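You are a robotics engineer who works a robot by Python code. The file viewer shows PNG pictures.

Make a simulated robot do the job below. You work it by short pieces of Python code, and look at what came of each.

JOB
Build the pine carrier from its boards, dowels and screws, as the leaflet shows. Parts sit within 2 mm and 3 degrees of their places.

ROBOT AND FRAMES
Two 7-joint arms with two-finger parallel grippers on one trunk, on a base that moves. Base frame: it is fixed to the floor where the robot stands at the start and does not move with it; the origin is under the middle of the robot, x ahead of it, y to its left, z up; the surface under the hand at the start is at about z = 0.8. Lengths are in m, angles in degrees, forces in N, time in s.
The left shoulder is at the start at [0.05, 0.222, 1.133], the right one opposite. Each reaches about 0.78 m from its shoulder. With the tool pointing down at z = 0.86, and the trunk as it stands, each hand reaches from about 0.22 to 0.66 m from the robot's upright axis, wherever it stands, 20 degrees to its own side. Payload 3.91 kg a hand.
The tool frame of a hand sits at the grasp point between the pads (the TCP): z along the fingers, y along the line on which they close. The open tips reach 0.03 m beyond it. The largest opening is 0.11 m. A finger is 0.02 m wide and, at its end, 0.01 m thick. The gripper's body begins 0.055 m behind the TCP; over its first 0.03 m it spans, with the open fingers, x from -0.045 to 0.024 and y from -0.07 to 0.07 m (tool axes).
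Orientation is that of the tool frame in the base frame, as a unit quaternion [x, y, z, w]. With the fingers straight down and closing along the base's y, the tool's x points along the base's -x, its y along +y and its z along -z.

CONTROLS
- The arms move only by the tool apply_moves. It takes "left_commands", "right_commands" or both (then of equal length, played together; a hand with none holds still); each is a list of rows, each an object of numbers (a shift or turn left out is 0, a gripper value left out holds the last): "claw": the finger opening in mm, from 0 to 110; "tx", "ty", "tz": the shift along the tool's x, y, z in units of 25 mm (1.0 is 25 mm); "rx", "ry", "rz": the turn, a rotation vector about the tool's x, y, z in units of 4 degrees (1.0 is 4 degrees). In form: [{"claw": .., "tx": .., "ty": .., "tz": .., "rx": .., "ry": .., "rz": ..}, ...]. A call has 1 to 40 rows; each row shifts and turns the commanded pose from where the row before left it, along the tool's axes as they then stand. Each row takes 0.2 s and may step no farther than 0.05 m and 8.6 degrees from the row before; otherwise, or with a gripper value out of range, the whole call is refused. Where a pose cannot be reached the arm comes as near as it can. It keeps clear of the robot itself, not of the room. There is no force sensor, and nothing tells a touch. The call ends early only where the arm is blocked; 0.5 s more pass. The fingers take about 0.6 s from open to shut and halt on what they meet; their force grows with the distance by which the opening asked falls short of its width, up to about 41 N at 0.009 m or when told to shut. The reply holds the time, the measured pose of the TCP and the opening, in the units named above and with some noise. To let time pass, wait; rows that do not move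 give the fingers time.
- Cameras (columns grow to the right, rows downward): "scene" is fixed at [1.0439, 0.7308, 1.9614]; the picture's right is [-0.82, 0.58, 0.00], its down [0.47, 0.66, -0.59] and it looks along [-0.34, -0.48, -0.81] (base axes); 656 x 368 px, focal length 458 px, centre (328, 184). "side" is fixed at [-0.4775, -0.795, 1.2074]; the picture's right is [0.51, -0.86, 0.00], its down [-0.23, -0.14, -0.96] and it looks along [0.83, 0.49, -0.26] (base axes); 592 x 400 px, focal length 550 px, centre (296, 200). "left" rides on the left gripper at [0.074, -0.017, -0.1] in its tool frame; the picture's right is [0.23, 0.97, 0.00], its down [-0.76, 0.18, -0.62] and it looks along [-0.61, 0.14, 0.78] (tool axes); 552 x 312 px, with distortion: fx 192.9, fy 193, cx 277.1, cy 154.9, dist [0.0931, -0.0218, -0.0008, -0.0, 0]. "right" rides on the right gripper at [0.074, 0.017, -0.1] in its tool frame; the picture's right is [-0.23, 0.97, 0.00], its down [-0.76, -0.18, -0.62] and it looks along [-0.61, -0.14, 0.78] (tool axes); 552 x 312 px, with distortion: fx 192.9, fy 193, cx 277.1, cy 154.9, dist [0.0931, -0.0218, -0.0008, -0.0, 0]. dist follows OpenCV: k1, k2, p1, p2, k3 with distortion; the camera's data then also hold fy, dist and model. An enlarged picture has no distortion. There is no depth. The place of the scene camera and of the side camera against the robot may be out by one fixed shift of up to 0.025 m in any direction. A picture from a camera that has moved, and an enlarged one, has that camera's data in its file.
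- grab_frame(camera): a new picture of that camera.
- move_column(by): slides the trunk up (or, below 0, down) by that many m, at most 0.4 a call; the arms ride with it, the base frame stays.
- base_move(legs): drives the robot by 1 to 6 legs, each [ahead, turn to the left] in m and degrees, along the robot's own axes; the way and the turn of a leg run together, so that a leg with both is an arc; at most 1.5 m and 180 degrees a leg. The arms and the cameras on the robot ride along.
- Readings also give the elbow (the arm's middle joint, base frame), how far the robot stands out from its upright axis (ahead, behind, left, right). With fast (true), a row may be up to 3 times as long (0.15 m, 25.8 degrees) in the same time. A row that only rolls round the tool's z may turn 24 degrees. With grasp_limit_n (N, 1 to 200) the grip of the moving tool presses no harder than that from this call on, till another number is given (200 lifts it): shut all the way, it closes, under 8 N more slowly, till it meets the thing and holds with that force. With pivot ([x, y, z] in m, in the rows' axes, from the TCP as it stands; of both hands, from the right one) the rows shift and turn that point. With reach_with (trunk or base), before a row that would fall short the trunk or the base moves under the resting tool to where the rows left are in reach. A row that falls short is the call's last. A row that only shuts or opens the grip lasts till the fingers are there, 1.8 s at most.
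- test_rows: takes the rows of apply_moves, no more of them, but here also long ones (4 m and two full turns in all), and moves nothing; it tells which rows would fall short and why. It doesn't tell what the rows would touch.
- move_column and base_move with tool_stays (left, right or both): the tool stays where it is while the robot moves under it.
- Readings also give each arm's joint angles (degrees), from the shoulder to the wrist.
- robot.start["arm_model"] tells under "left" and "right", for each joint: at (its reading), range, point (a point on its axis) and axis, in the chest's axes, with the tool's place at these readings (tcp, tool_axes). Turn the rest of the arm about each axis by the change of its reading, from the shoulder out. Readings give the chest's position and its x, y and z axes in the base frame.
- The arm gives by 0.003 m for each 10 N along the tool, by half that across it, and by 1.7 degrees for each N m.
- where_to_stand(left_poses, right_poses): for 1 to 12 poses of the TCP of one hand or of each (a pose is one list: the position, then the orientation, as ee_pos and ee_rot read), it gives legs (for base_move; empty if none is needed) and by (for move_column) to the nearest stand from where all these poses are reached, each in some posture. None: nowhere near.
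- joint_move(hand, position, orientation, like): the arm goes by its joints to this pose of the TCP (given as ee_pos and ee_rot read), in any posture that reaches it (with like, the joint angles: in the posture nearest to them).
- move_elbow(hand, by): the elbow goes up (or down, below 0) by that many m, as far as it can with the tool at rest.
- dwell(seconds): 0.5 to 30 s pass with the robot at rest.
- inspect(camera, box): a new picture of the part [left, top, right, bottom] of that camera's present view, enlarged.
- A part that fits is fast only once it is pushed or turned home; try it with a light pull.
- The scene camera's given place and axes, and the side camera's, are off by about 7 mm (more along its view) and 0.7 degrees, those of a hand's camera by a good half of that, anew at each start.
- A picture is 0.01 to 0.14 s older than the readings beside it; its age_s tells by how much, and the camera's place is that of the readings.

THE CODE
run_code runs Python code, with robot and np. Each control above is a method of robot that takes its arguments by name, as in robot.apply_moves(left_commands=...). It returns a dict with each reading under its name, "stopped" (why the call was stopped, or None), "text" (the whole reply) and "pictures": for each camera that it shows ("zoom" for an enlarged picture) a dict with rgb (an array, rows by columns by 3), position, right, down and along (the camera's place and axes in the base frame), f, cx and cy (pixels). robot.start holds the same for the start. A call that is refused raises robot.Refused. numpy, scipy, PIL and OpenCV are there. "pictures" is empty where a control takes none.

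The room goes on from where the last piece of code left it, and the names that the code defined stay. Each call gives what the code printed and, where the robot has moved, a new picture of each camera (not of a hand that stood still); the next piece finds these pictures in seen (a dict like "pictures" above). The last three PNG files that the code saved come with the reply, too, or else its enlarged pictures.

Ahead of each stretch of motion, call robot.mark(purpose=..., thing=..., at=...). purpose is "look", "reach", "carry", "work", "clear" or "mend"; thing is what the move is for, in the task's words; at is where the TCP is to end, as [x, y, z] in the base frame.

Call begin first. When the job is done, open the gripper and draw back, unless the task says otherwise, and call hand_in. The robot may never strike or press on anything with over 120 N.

Request:
begin()

```text
The code runs in /workdir/runs/start0.
clock: 0.0
left_ee_pos: [0.44, 0.3497, 1.1192]
left_ee_rot: [0.0, 1.0, 0.0, 0.0]
left_gripper_width: 0.1102
left_joint angles: [-30.5, 130.3, 37.0, 88.7, 123.8, -90.1, 21.8]
left_elbow: [0.1687, 0.4435, 1.2975]
right_ee_pos: [0.488, -0.0646, 1.0633]
right_ee_rot: [0.0, 1.0, 0.0, 0.0]
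right_gripper_width: 0.11
right_joint angles: [94.4, 17.6, -73.1, 78.2, -89.6, 108.7, -118.7]
right_elbow: [0.3373, -0.2916, 1.1615]
trunk travel left (down, up): [-0.375, 0.107]
robot x, y, heading: [-0.0018, 0.002, -0.0]
stands out: [0.533, 0.293, 0.513, 0.363]
chest position: [0.0003, -0.0002, 1.1341]
chest axes: [[1.0, 0.0, 0.0], [0.0, 1.0, 0.0], [0.0, 0.0, 1.0]]
at 0 s; pictures: scene, right, left, side
```

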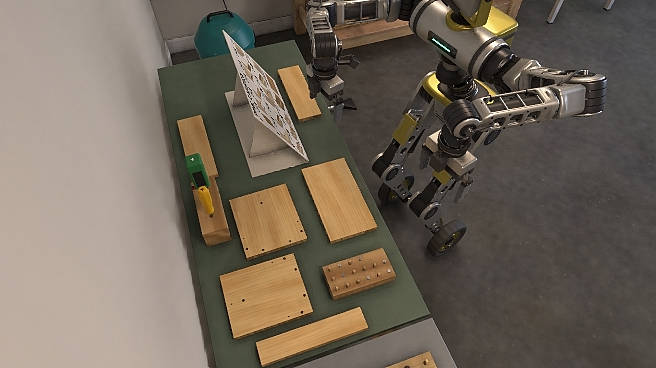

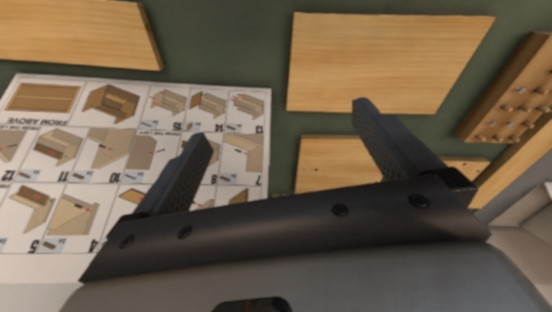

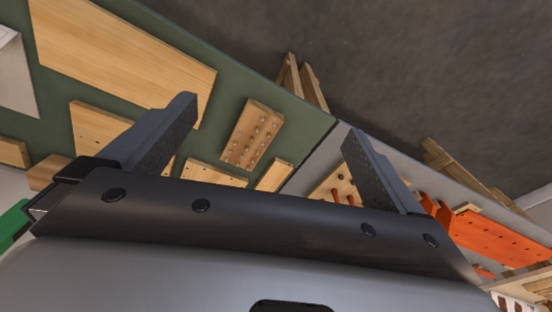

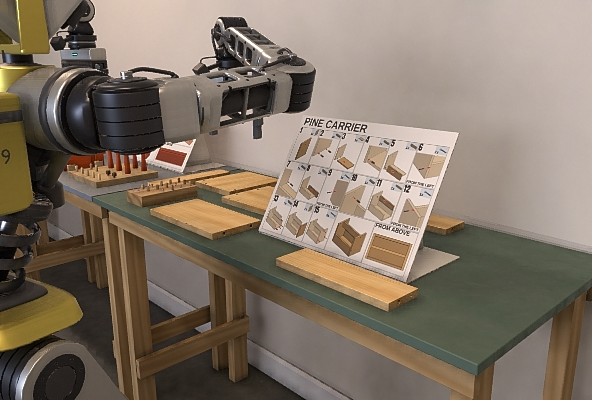

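```python
from PIL import Image
import json
print(robot.start.keys())
print(robot.start['arm_model'])
r=robot.inspect(camera='side',box=[250,105,470,290])
z=r['pictures']['zoom']
print(z['rgb'].shape,{k:v for k,v in z.items() if k!='rgb'})
Image.fromarray(z['rgb']).save('a.png')
```

```text
dict_keys(['stopped', 'text', 'clock', 'left_ee_pos', 'left_ee_rot', 'left_gripper_width', 'left_joint angles', 'left_elbow', 'right_ee_pos', 'right_ee_rot', 'right_gripper_width', 'right_joint angles', 'right_elbow', 'trunk travel left (down, up)', 'robot x, y, heading', 'stands out', 'chest position', 'chest axes', 'pictures', 'arm_model'])
{'left': {'at': [-30.52, 130.26, 36.96, 88.7, 123.82, -90.11, 21.82], 'range': [[-66.0, 170.0], [-23.0, 147.0], [-147.0, 147.0], [2.0, 144.0], [-164.0, 164.0], [-115.0, 115.0], [-172.0, 172.0]], 'point': [[0.05, 0.1578, 0.0], [0.05, 0.2222, 0.0], [0.0793, 0.2904, 0.0497], [0.1661, 0.4416, 0.1655], [0.2578, 0.4228, 0.1768], [0.4397, 0.3501, 0.1772], [0.4397, 0.3501, 0.1222]], 'axis': [[0.0, -1.0, 0.0], [0.8614, 0.0, -0.5079], [-0.3283, -0.7631, -0.5567], [0.2083, 0.5164, -0.8306], [-0.9285, 0.3713, -0.002], [-0.3713, -0.9285, -0.0003], [-0.0003, -0.0002, 1.0]], 'slides': [False, False, False, False, False, False, False], 'tcp': [0.4397, 0.3501, -0.0128], 'tool_axes': [[-1.0, -0.0005, -0.0003], [-0.0005, 1.0, 0.0002], [0.0003, 0.0002, -1.0]]}, 'right': {'at': [94.37, 17.55, -73.08, 78.2, -89.56, 108.69, -118.66], 'range': [[-66.0, 170.0], [-23.0, 147.0], [-147.0, 147.0], [2.0, 144.0], [-164.0, 164.0], [-115.0, 115.0], [-172.0, 172.0]], 'point': [[0.05, -0.1578, 0.0], [0.05, -0.2222, 0.0], [0.1349, -0.2492, 0.0065], [0.3382, -0.2937, 0.0279], [0.3976, -0.2268, 0.0575], [0.4866, -0.064, 0.1203], [0.4866, -0.064, 0.0653]], 'axis': [[0.0, -1.0, 0.0],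 [0.0761, 0.0, -0.9971], [0.9507, -0.3015, 0.0726], [-0.1604, -0.2775, 0.9472], [0.4543, 0.8312, 0.3204], [-0.8775, 0.4796, 0.0], [0.0, 0.0, -1.0]], 'slides': [False, False, False, False, False, False, False], 'tcp': [0.4866, -0.064, -0.0697], 'tool_axes': [[-1.0, 0.0, 0.0], [0.0, 1.0, 0.0], [0.0, 0.0, -1.0]]}}
(400, 592, 3) {'position': array([-0.4775, -0.795 ,  1.2074]), 'right': array([ 0.5095, -0.8605,  0.    ]), 'down': array([-0.228 , -0.135 , -0.9643]), 'along': array([ 0.8297,  0.4913, -0.2649]), 'f': 1188.1, 'cx': 157.6, 'cy': 205.4, 'age_s': 0.053}
at 0 s; pictures: a.png
```

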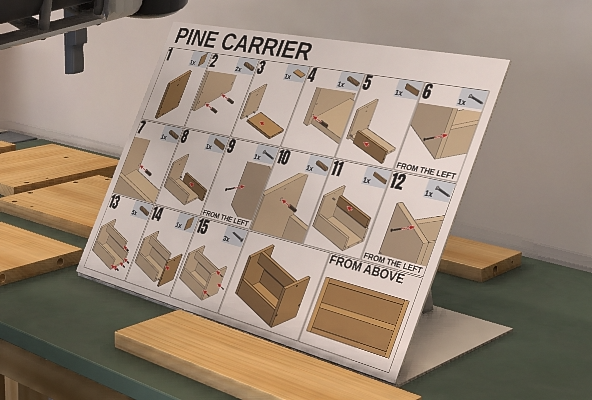

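```python
def insp(cam,box,name=None,scale=1):
    r=robot.inspect(camera=cam,box=[int(round(b)) for b in box])
    z=r['pictures']['zoom']
    if name:
        im=Image.fromarray(z['rgb'])
        if scale!=1: im=im.resize((int(im.width*scale),int(im.height*scale)),Image.LANCZOS)
        im.save(name)
    return z
z1=insp('side',[285,118,375,178],'a.png',2)
z2=insp('side',[360,125,455,189],'b.png',2)
z3=insp('side',[268,158,358,218],'c.png',2)
```

```text
at 0 s; pictures: a.png, b.png, c.png
```

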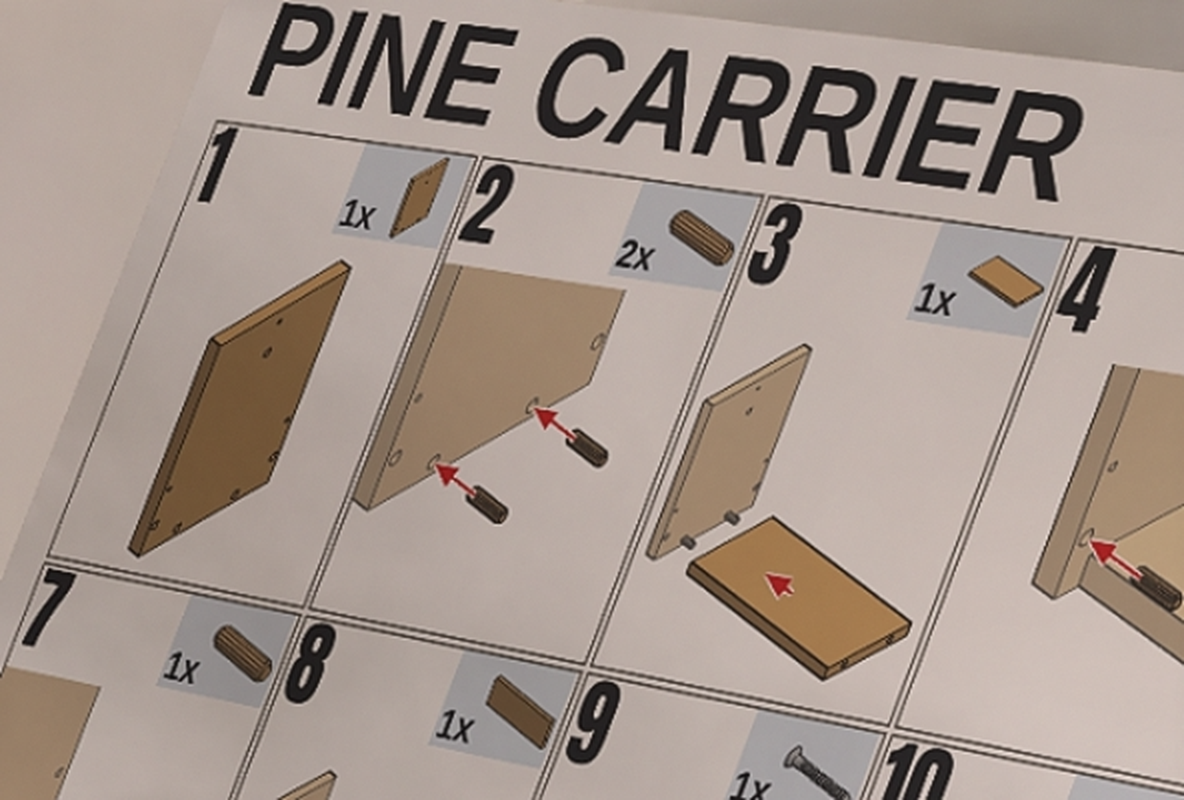

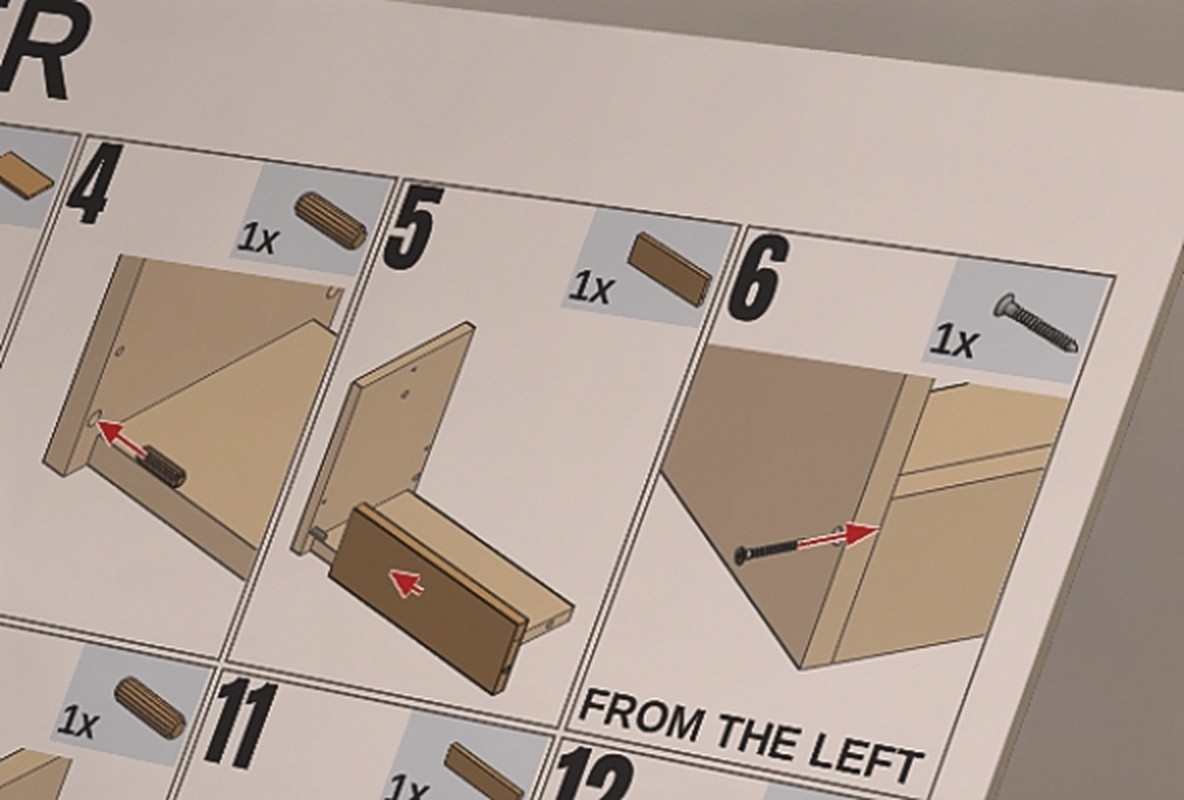

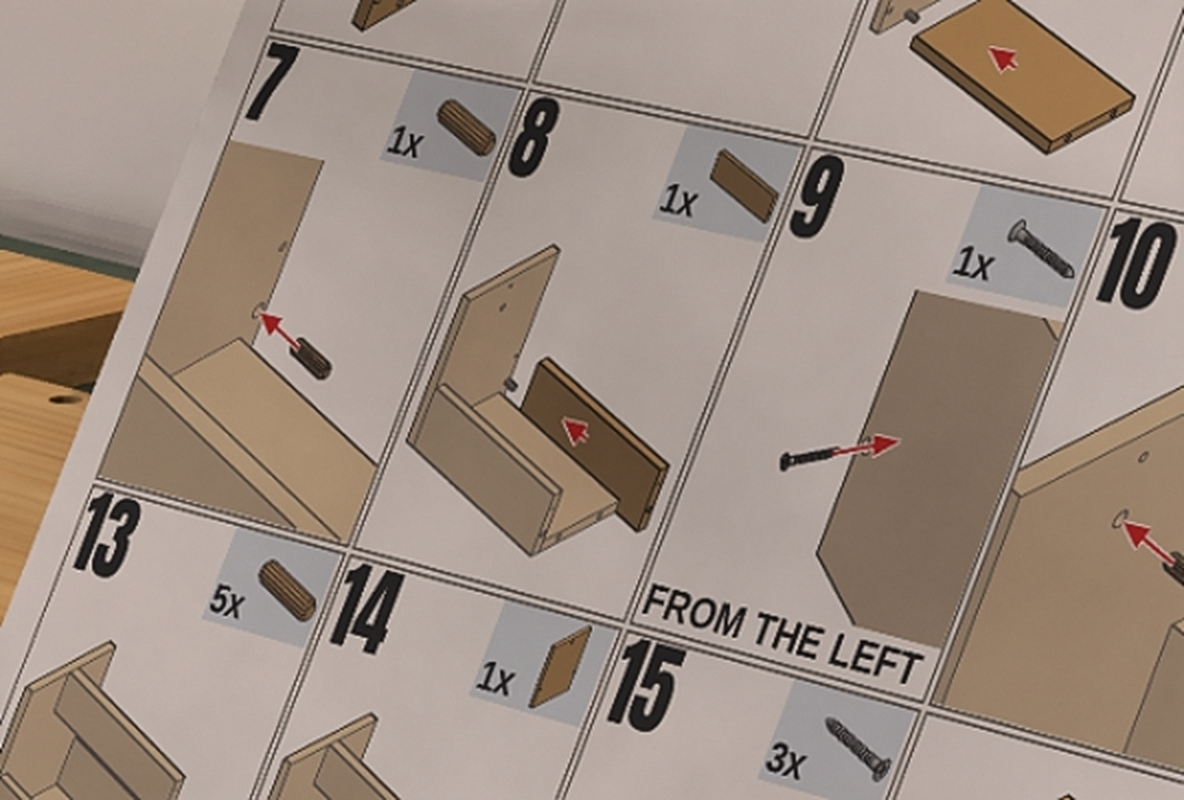

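```python
z1=insp('side',[345,168,445,232],'a.png',2)
z2=insp('side',[255,192,345,252],'b.png',2)
z3=insp('side',[325,212,425,282],'c.png',2)
```

```text
at 0 s; pictures: a.png, b.png, c.png
```

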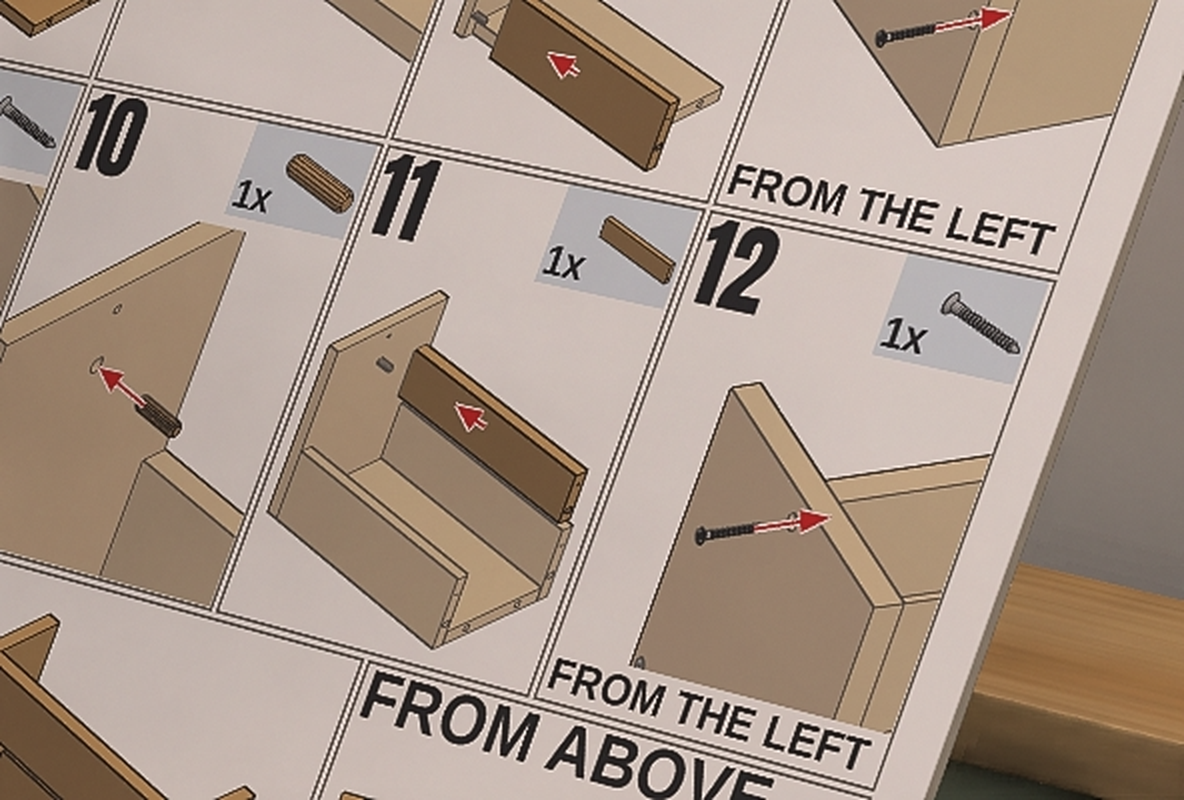

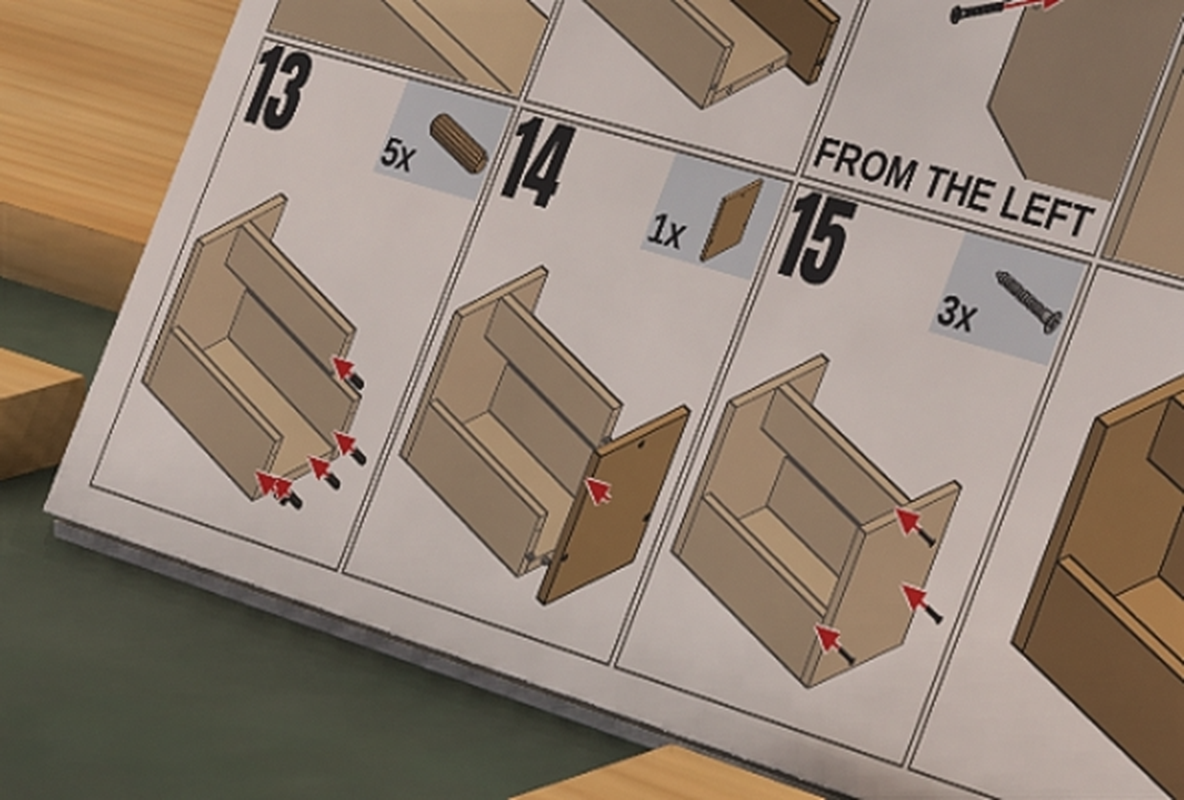

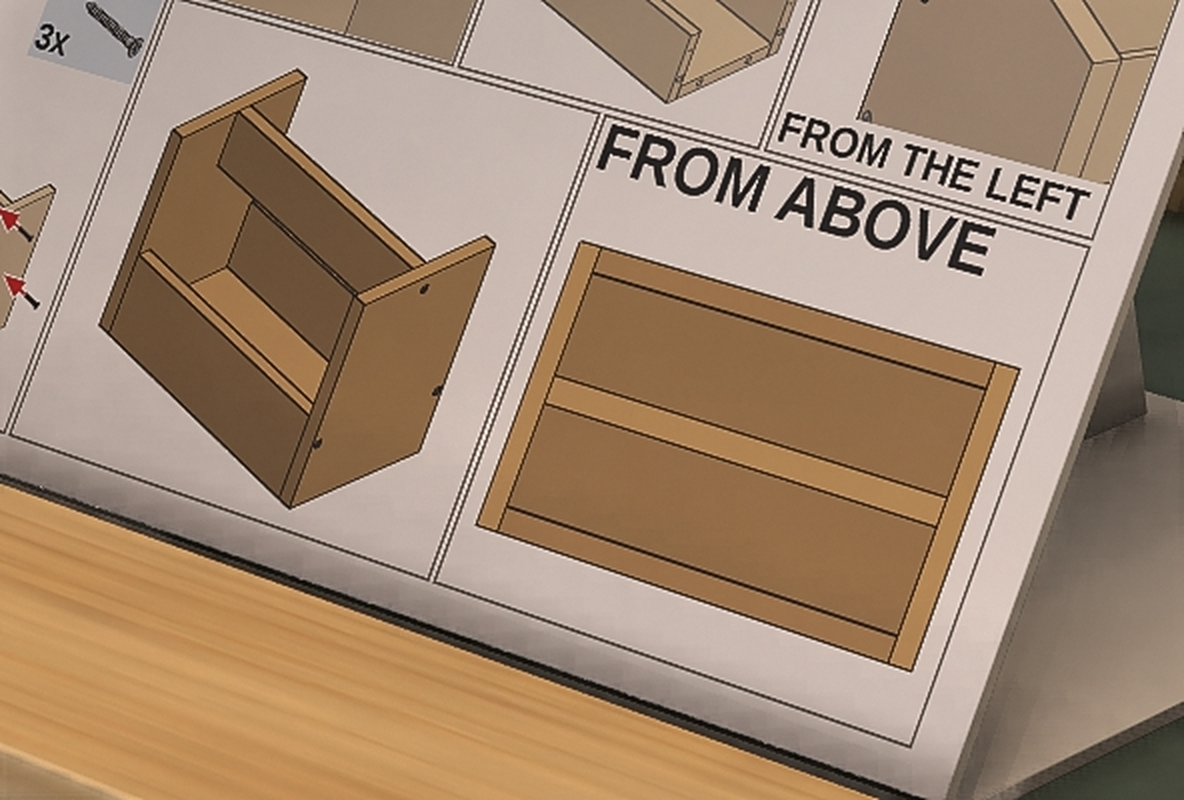

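```python
z1=insp('scene',[165,105,305,255],'a.png',2)
z2=insp('scene',[205,235,385,368],'b.png',2)
z3=insp('scene',[310,240,410,305],'c.png',2)
```

```text
at 0 s; pictures: a.png, b.png, c.png
```

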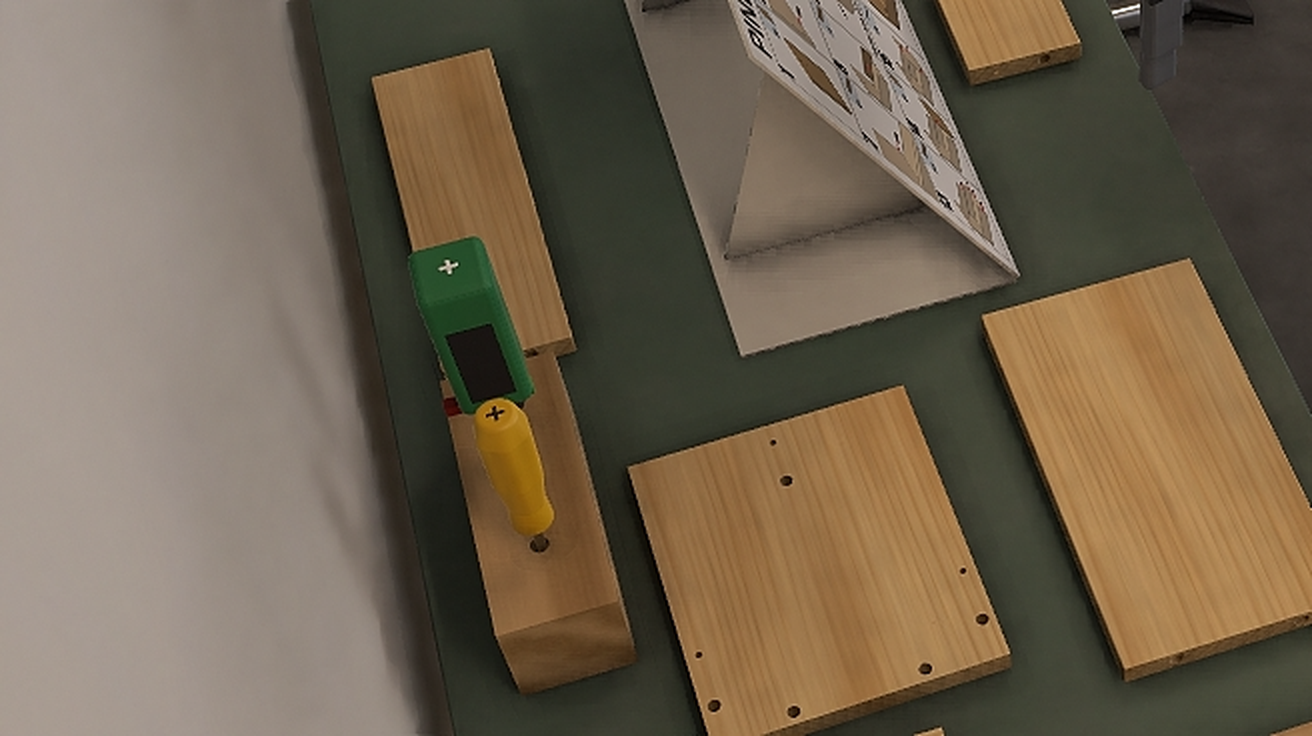

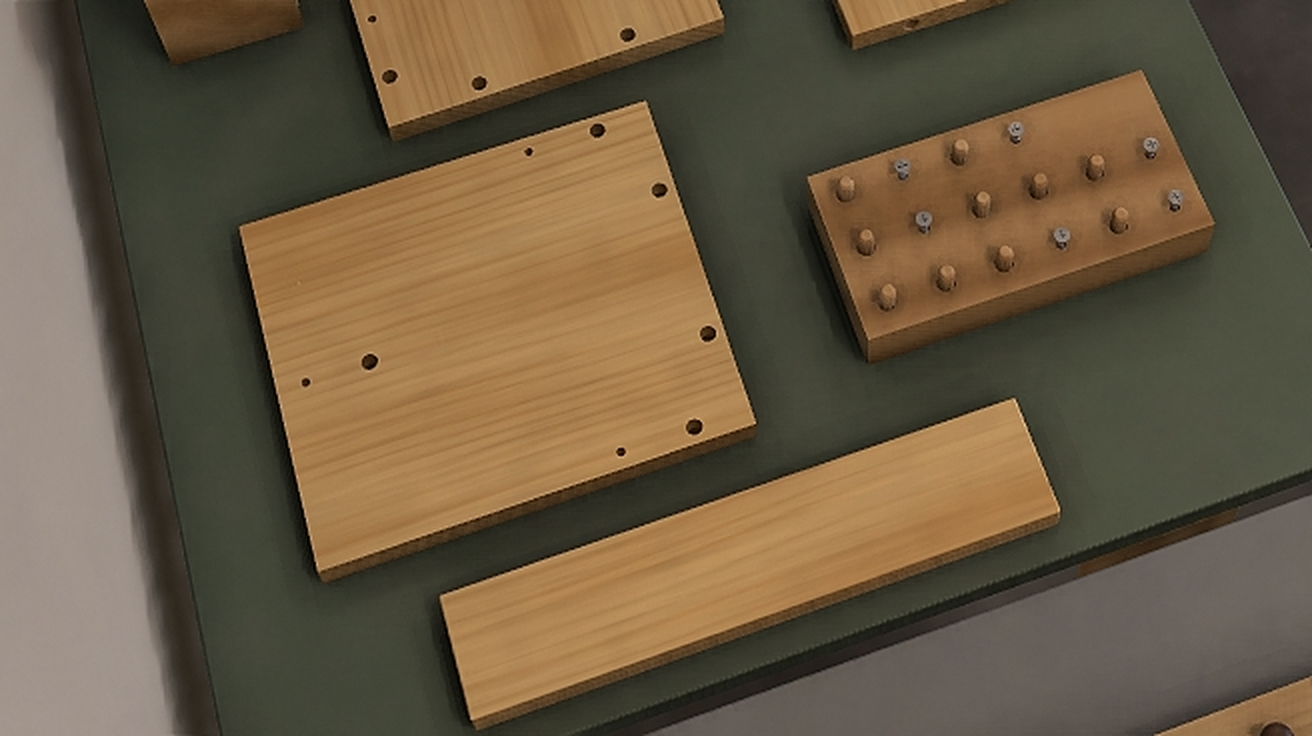

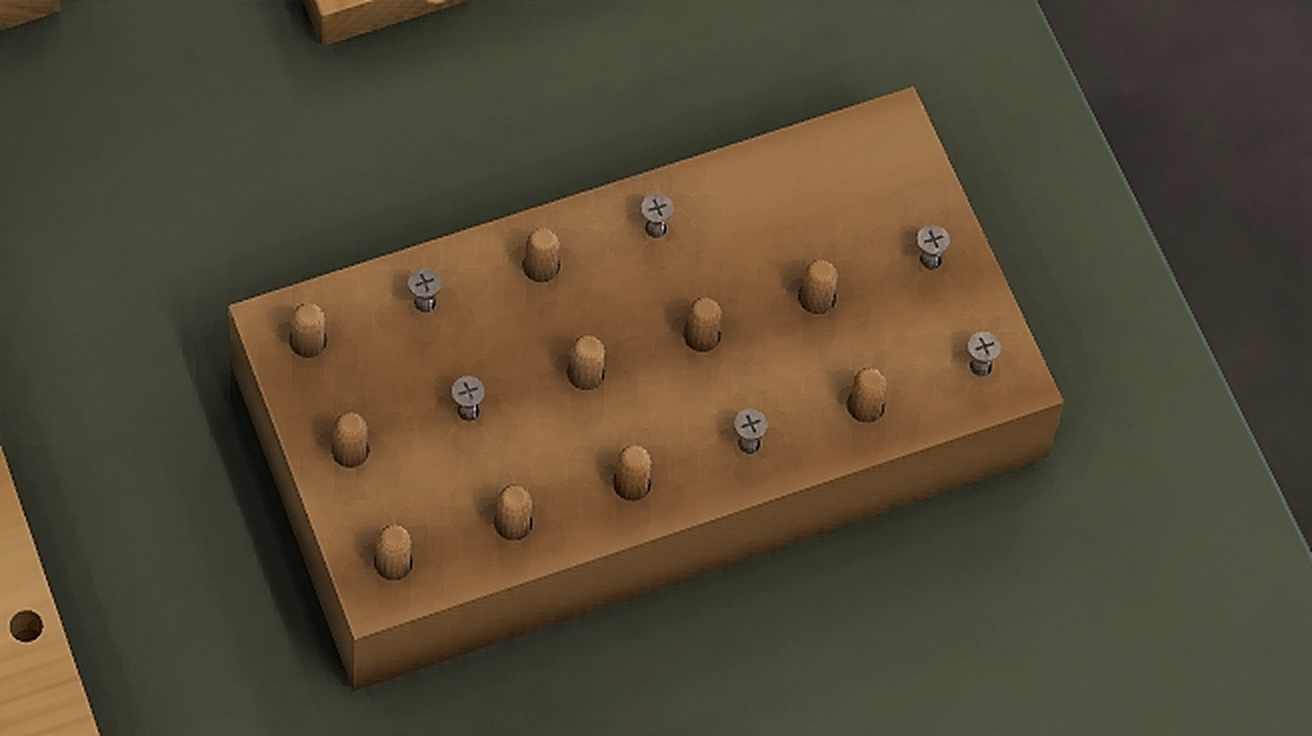

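```python
z1=insp('scene',[160,145,270,250],'a.png',2)
z2=insp('scene',[150,20,380,170],'b.png',2)
z3=insp('side',[60,130,300,260],'c.png',2)
```

```text
at 0 s; pictures: a.png, b.png, c.png
```

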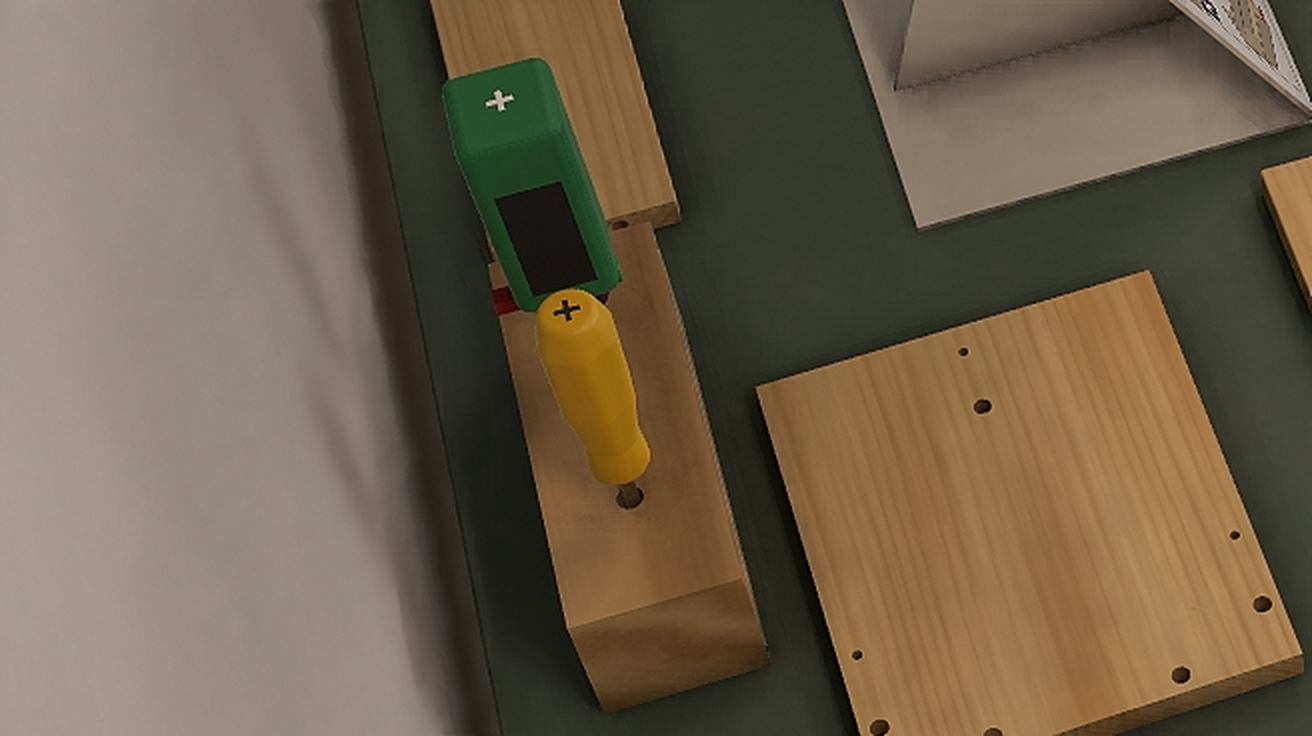

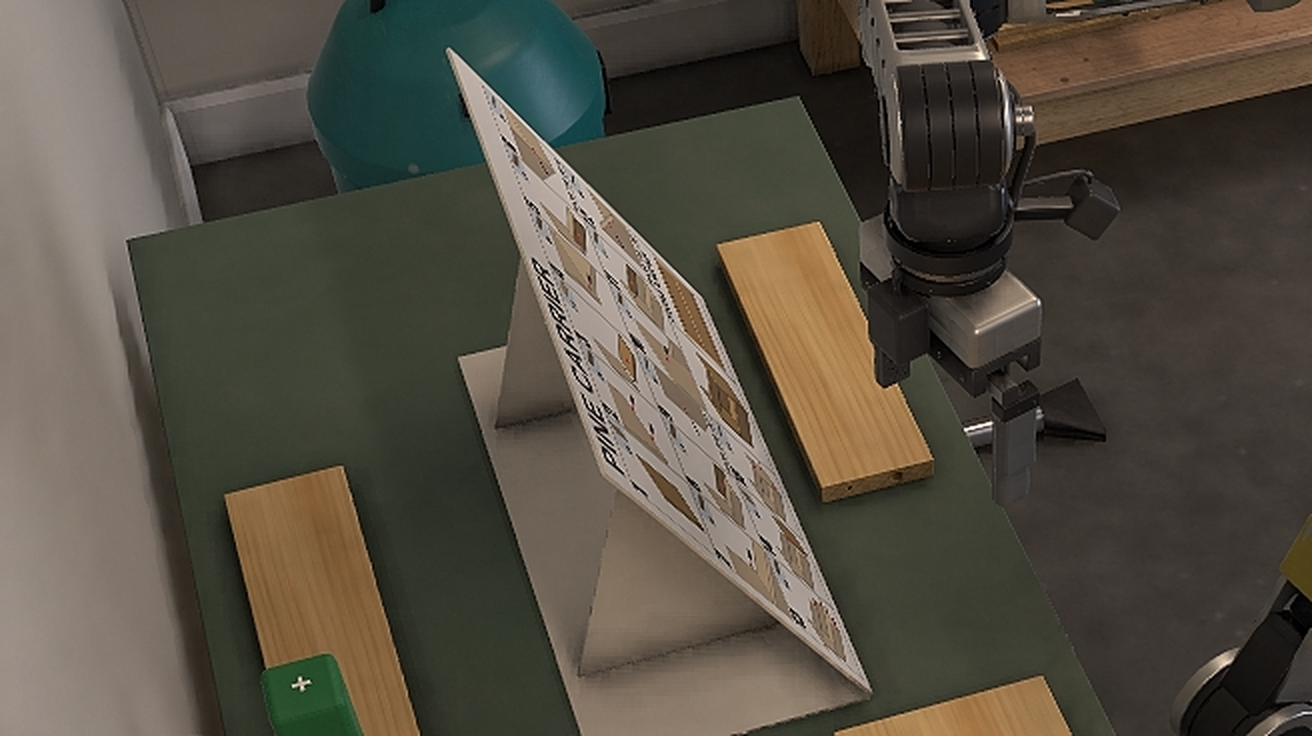

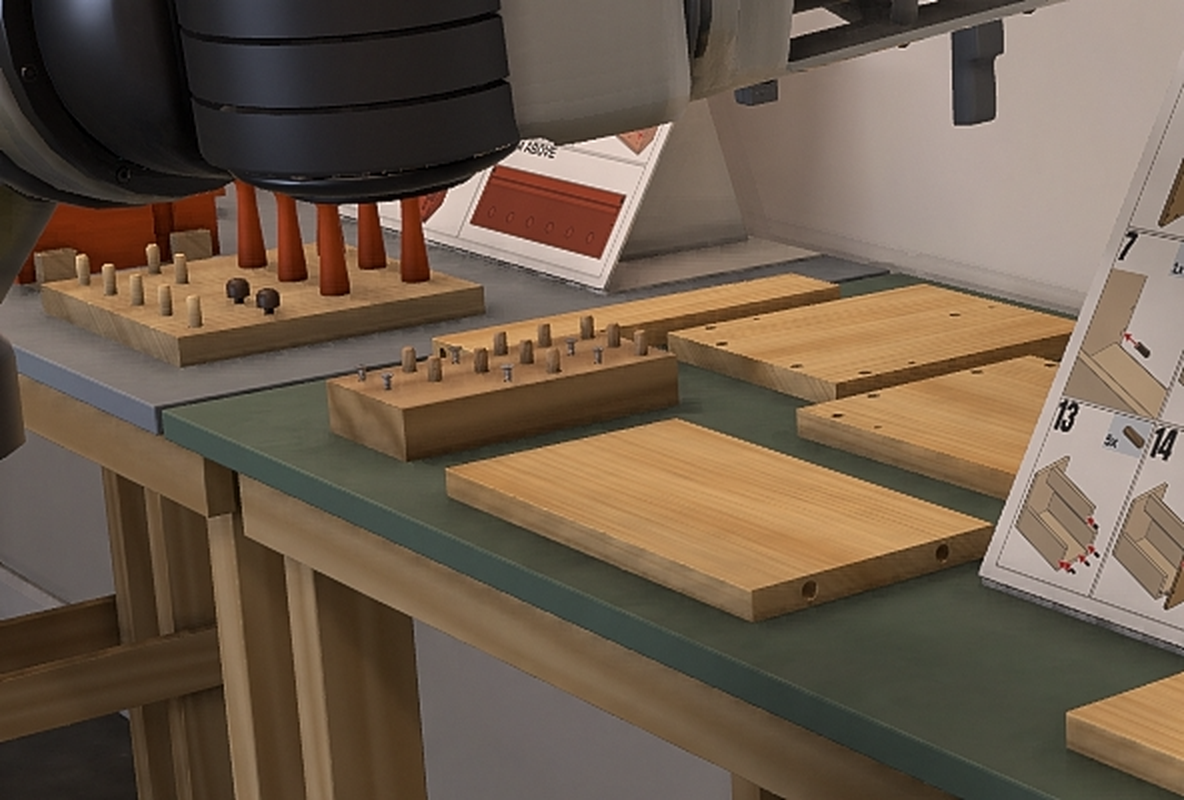

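```python
import time, cv2, pickle
from scipy.spatial.transform import Rotation as Rot, Slerp
from scipy.optimize import least_squares
np.set_printoptions(precision=4,suppress=True,linewidth=160)
for k,v in robot.start['pictures'].items(): print(k,{a:b for a,b in v.items() if a!='rgb'})
def Rcam(c):
    R=np.array([c['right'],c['down'],c['along']],float).T
    u,s,vt=np.linalg.svd(R); return u@vt
def proj(c,P):
    P=np.atleast_2d(P); q=(P-np.array(c['position']))@Rcam(c)
    return np.c_[c['f']*q[:,0]/q[:,2]+c['cx'], c.get('fy',c['f'])*q[:,1]/q[:,2]+c['cy']]
def ray(c,uv):
    uv=np.atleast_2d(np.array(uv,float))
    d=np.c_[(uv[:,0]-c['cx'])/c['f'],(uv[:,1]-c['cy'])/c.get('fy',c['f']),np.ones(len(uv))]@Rcam(c).T
    return d/np.linalg.norm(d,axis=1)[:,None]
def onz(c,uv,z):
    d=ray(c,uv); o=np.array(c['position']); t=(z-o[2])/d[:,2]
    return o+d*t[:,None]
tiles=[]
t0=time.time()
for y in range(30,368-30,52):
    for x in range(140,440,96):
        tiles.append(insp('scene',[x,y,x+109.3,min(y+61.3,368)]))
print(len(tiles),time.time()-t0,[ (t['f'],t['cx'],t['cy']) for t in tiles[:5]])
def ortho(tiles,xr,yr,z,res):
    # image: columns = -y, rows = -x (robot's view from above)
    ys=np.arange(yr[1],yr[0],-res); xs=np.arange(xr[1],xr[0],-res)
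    Y,X=np.meshgrid(ys,xs); P=np.c_[X.ravel(),Y.ravel(),np.full(X.size,z)]
    out=np.zeros(X.shape+(3,),np.uint8); best=np.full(X.shape,-1e9)
    for t in tiles:
        uv=proj(t,P); h,w=t['rgb'].shape[:2]
        u=uv[:,0].reshape(X.shape).astype(np.float32); v=uv[:,1].reshape(X.shape).astype(np.float32)
        m=np.minimum(np.minimum(u,w-1-u),np.minimum(v,h-1-v))
        im=cv2.remap(t['rgb'],u,v,cv2.INTER_LINEAR)
        k=(m>0)&(m>best); out[k]=im[k]; best[k]=m[k]
    return out
o=ortho(tiles,(0.3,1.05),(-0.8,0.75),0.816,0.001)
for x in np.arange(0.3,1.05,0.1):
    r_=int(round((1.05-x)/0.001)); cv2.line(o,(0,r_),(15,r_),(255,255,0)); cv2.putText(o,'%.1f'%x,(16,r_+4),0,0.5,(255,255,0))
for y in np.arange(-0.8,0.75,0.1):
    c_=int(round((0.75-y)/0.001)); cv2.line(o,(c_,0),(c_,15),(255,255,0)); cv2.putText(o,'%.1f'%y,(c_-14,30),0,0.5,(255,255,0))
Image.fromarray(o).save('a.png')
```

```text
scene {'position': array([1.0439, 0.7308, 1.9614]), 'right': array([-0.8168,  0.577 ,  0.    ]), 'down': array([ 0.4661,  0.6598, -0.5894]), 'along': array([-0.34  , -0.4814, -0.8079]), 'f': 457.7, 'cx': 328.0, 'cy': 184.0, 'age_s': 0.037}
right {'position': array([ 0.4133, -0.0473,  1.1633]), 'right': array([0.2279, 0.9737, 0.0007]), 'down': array([ 0.7615, -0.1787,  0.623 ]), 'along': array([ 0.6068, -0.1414, -0.7822]), 'f': 192.9, 'cx': 277.1, 'cy': 154.9, 'fy': 193.0, 'dist': array([ 0.0931, -0.0218, -0.0008, -0.    ,  0.    ]), 'model': 'radial', 'age_s': 0.024}
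left {'position': array([0.3663, 0.3312, 1.2197]), 'right': array([-0.2263,  0.974 , -0.0006]), 'down': array([0.7615, 0.1772, 0.6234]), 'along': array([ 0.6075,  0.1406, -0.7819]), 'f': 192.9, 'cx': 277.1, 'cy': 154.9, 'fy': 193.0, 'dist': array([ 0.0931, -0.0218, -0.0008, -0.    ,  0.    ]), 'model': 'radial', 'age_s': 0.028}
side {'position': array([-0.4775, -0.795 ,  1.2074]), 'right': array([ 0.5095, -0.8605,  0.    ]), 'down': array([-0.228 , -0.135 , -0.9643]), 'along': array([ 0.8297,  0.4913, -0.2649]), 'f': 549.5, 'cx': 296.0, 'cy': 200.0, 'age_s': 0.053}
24 13.382790327072144 [(2754.4, 1131.4, 927.3), (2754.4, 553.7, 927.3), (2754.4, -24.1, 927.3), (2754.4, -601.8, 927.3), (2754.4, 1131.4, 614.3)]
at 0 s; pictures: a.png
```

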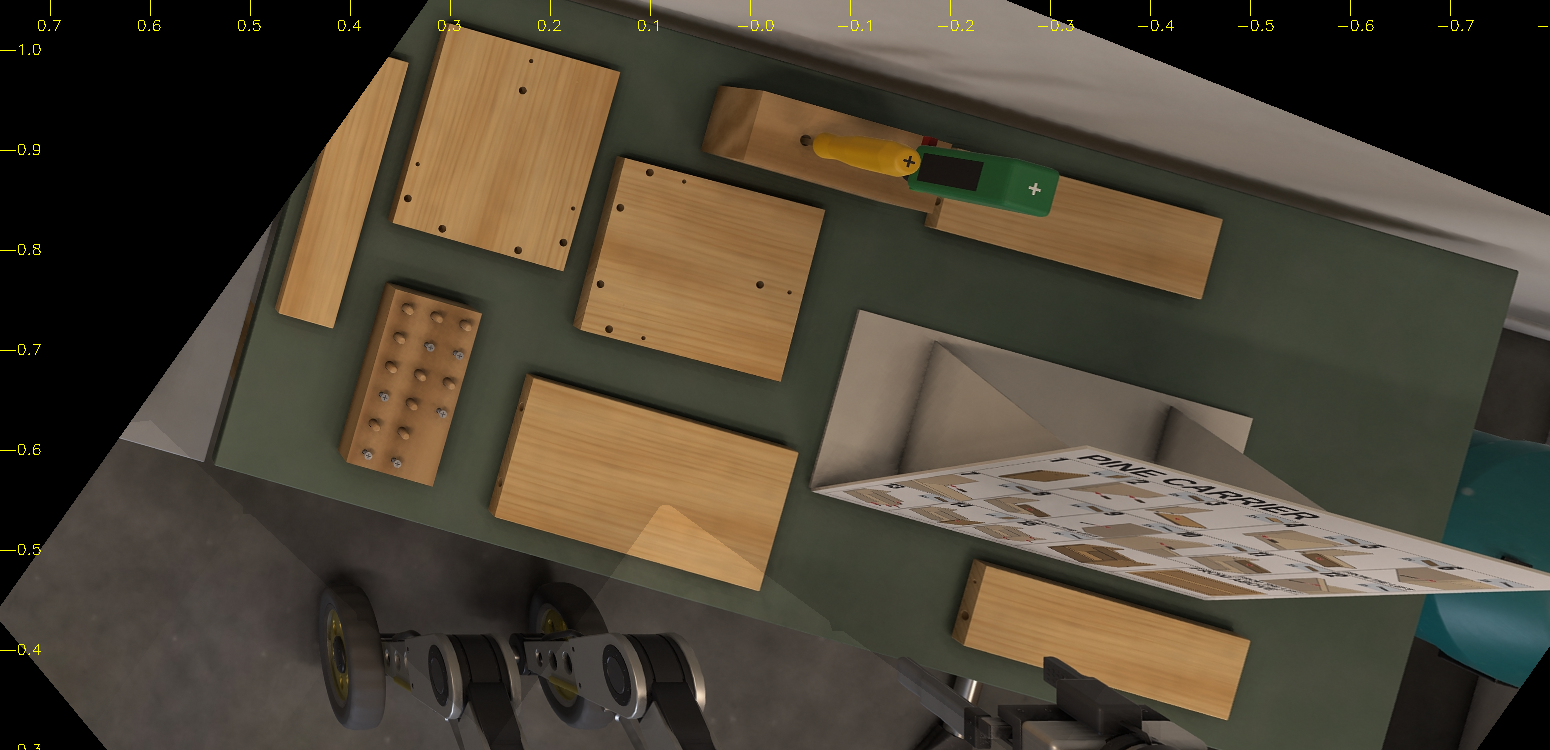

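```python
zr1=insp('right',[270,0,552,160],'a.png',2)
zr2=insp('right',[0,0,282,160],'b.png',2)
zl1=insp('left',[0,0,340,192],'c.png',2)
for z in (zr1,zr2,zl1): print({a:b for a,b in z.items() if a!='rgb'},z['rgb'].shape)
```

```text
{'position': array([ 0.4133, -0.0473,  1.1633]), 'right': array([0.2279, 0.9737, 0.0007]), 'down': array([ 0.7615, -0.1787,  0.623 ]), 'along': array([ 0.6068, -0.1414, -0.7822]), 'f': 397.4, 'cx': 24.6, 'cy': 303.9, 'age_s': 0.024} (315, 552, 3)
{'position': array([ 0.4133, -0.0473,  1.1633]), 'right': array([0.2279, 0.9737, 0.0007]), 'down': array([ 0.7615, -0.1787,  0.623 ]), 'along': array([ 0.6068, -0.1414, -0.7822]), 'f': 397.4, 'cx': 531.4, 'cy': 303.9, 'age_s': 0.024} (315, 552, 3)
{'position': array([0.3663, 0.3312, 1.2197]), 'right': array([-0.2263,  0.974 , -0.0006]), 'down': array([0.7615, 0.1772, 0.6234]), 'along': array([ 0.6075,  0.1406, -0.7819]), 'f': 330.6, 'cx': 439.3, 'cy': 251.5, 'age_s': 0.028} (315, 552, 3)
at 0 s; pictures: a.png, b.png, c.png
```

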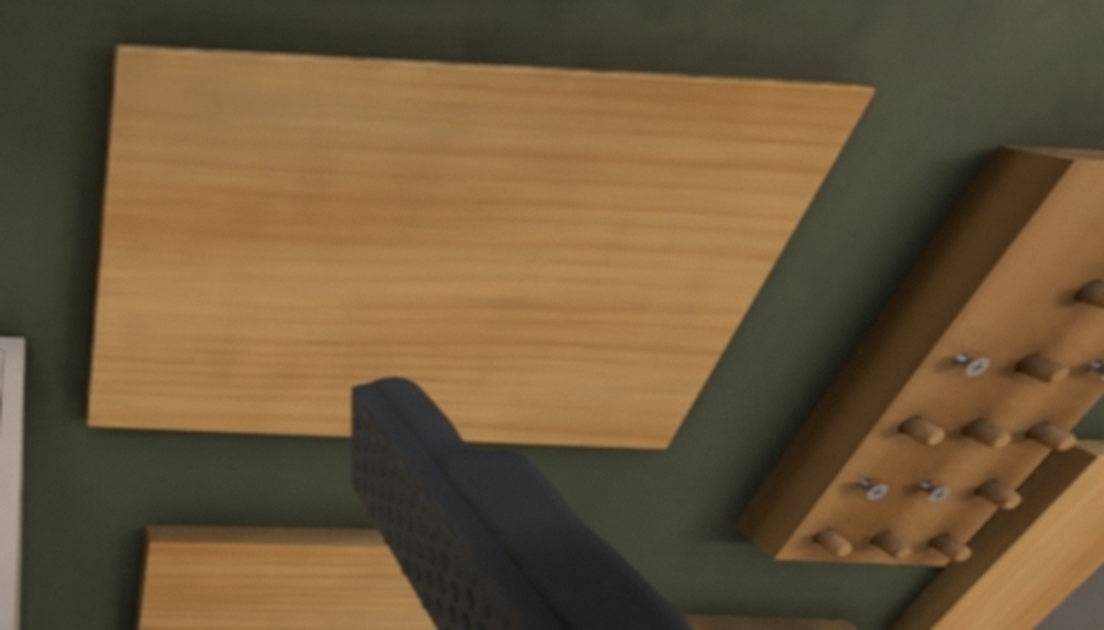

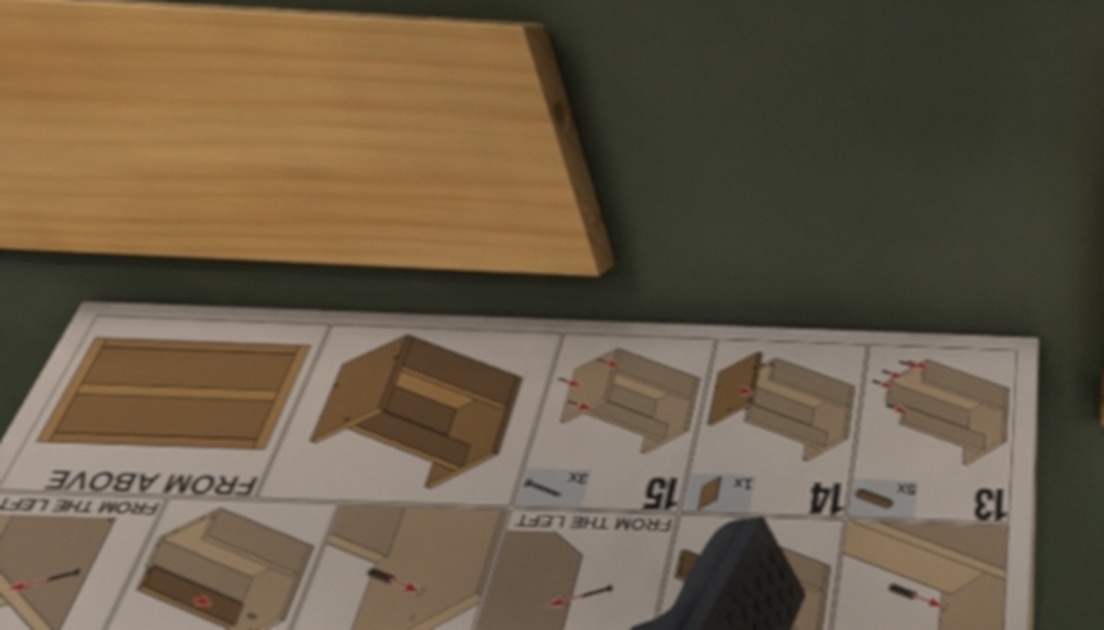

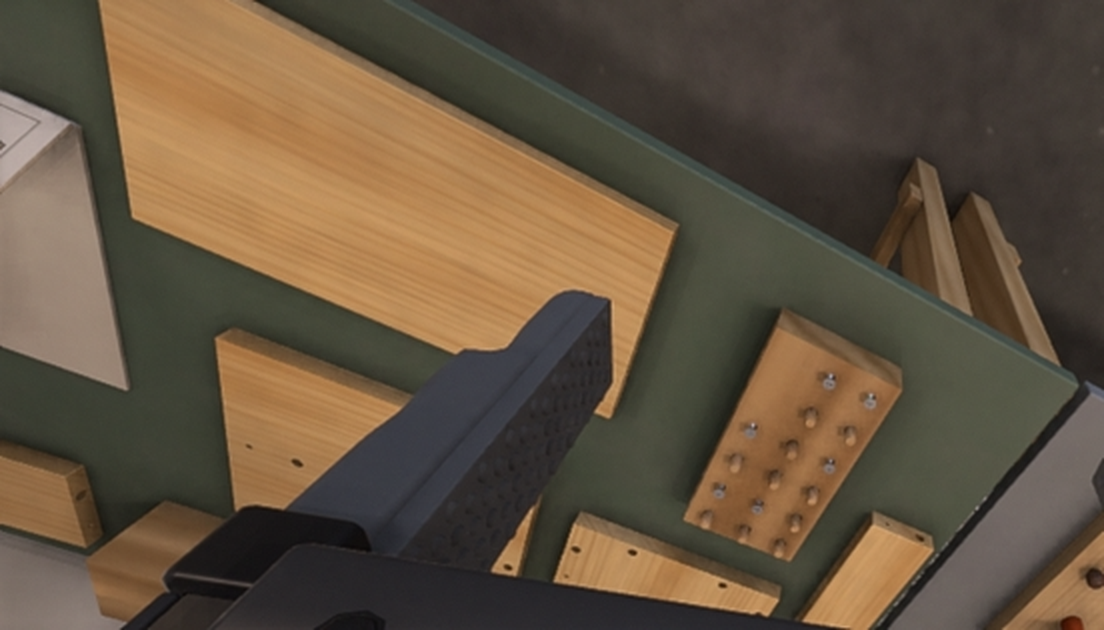

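```python
zl2=insp('left',[0,150,110,262],'a.png',2)
z=insp('scene',[172,150,232,215],'b.png',2)
z=insp('side',[250,230,450,330],'c.png',2)
```

```text
at 0 s; pictures: a.png, b.png, c.png
```

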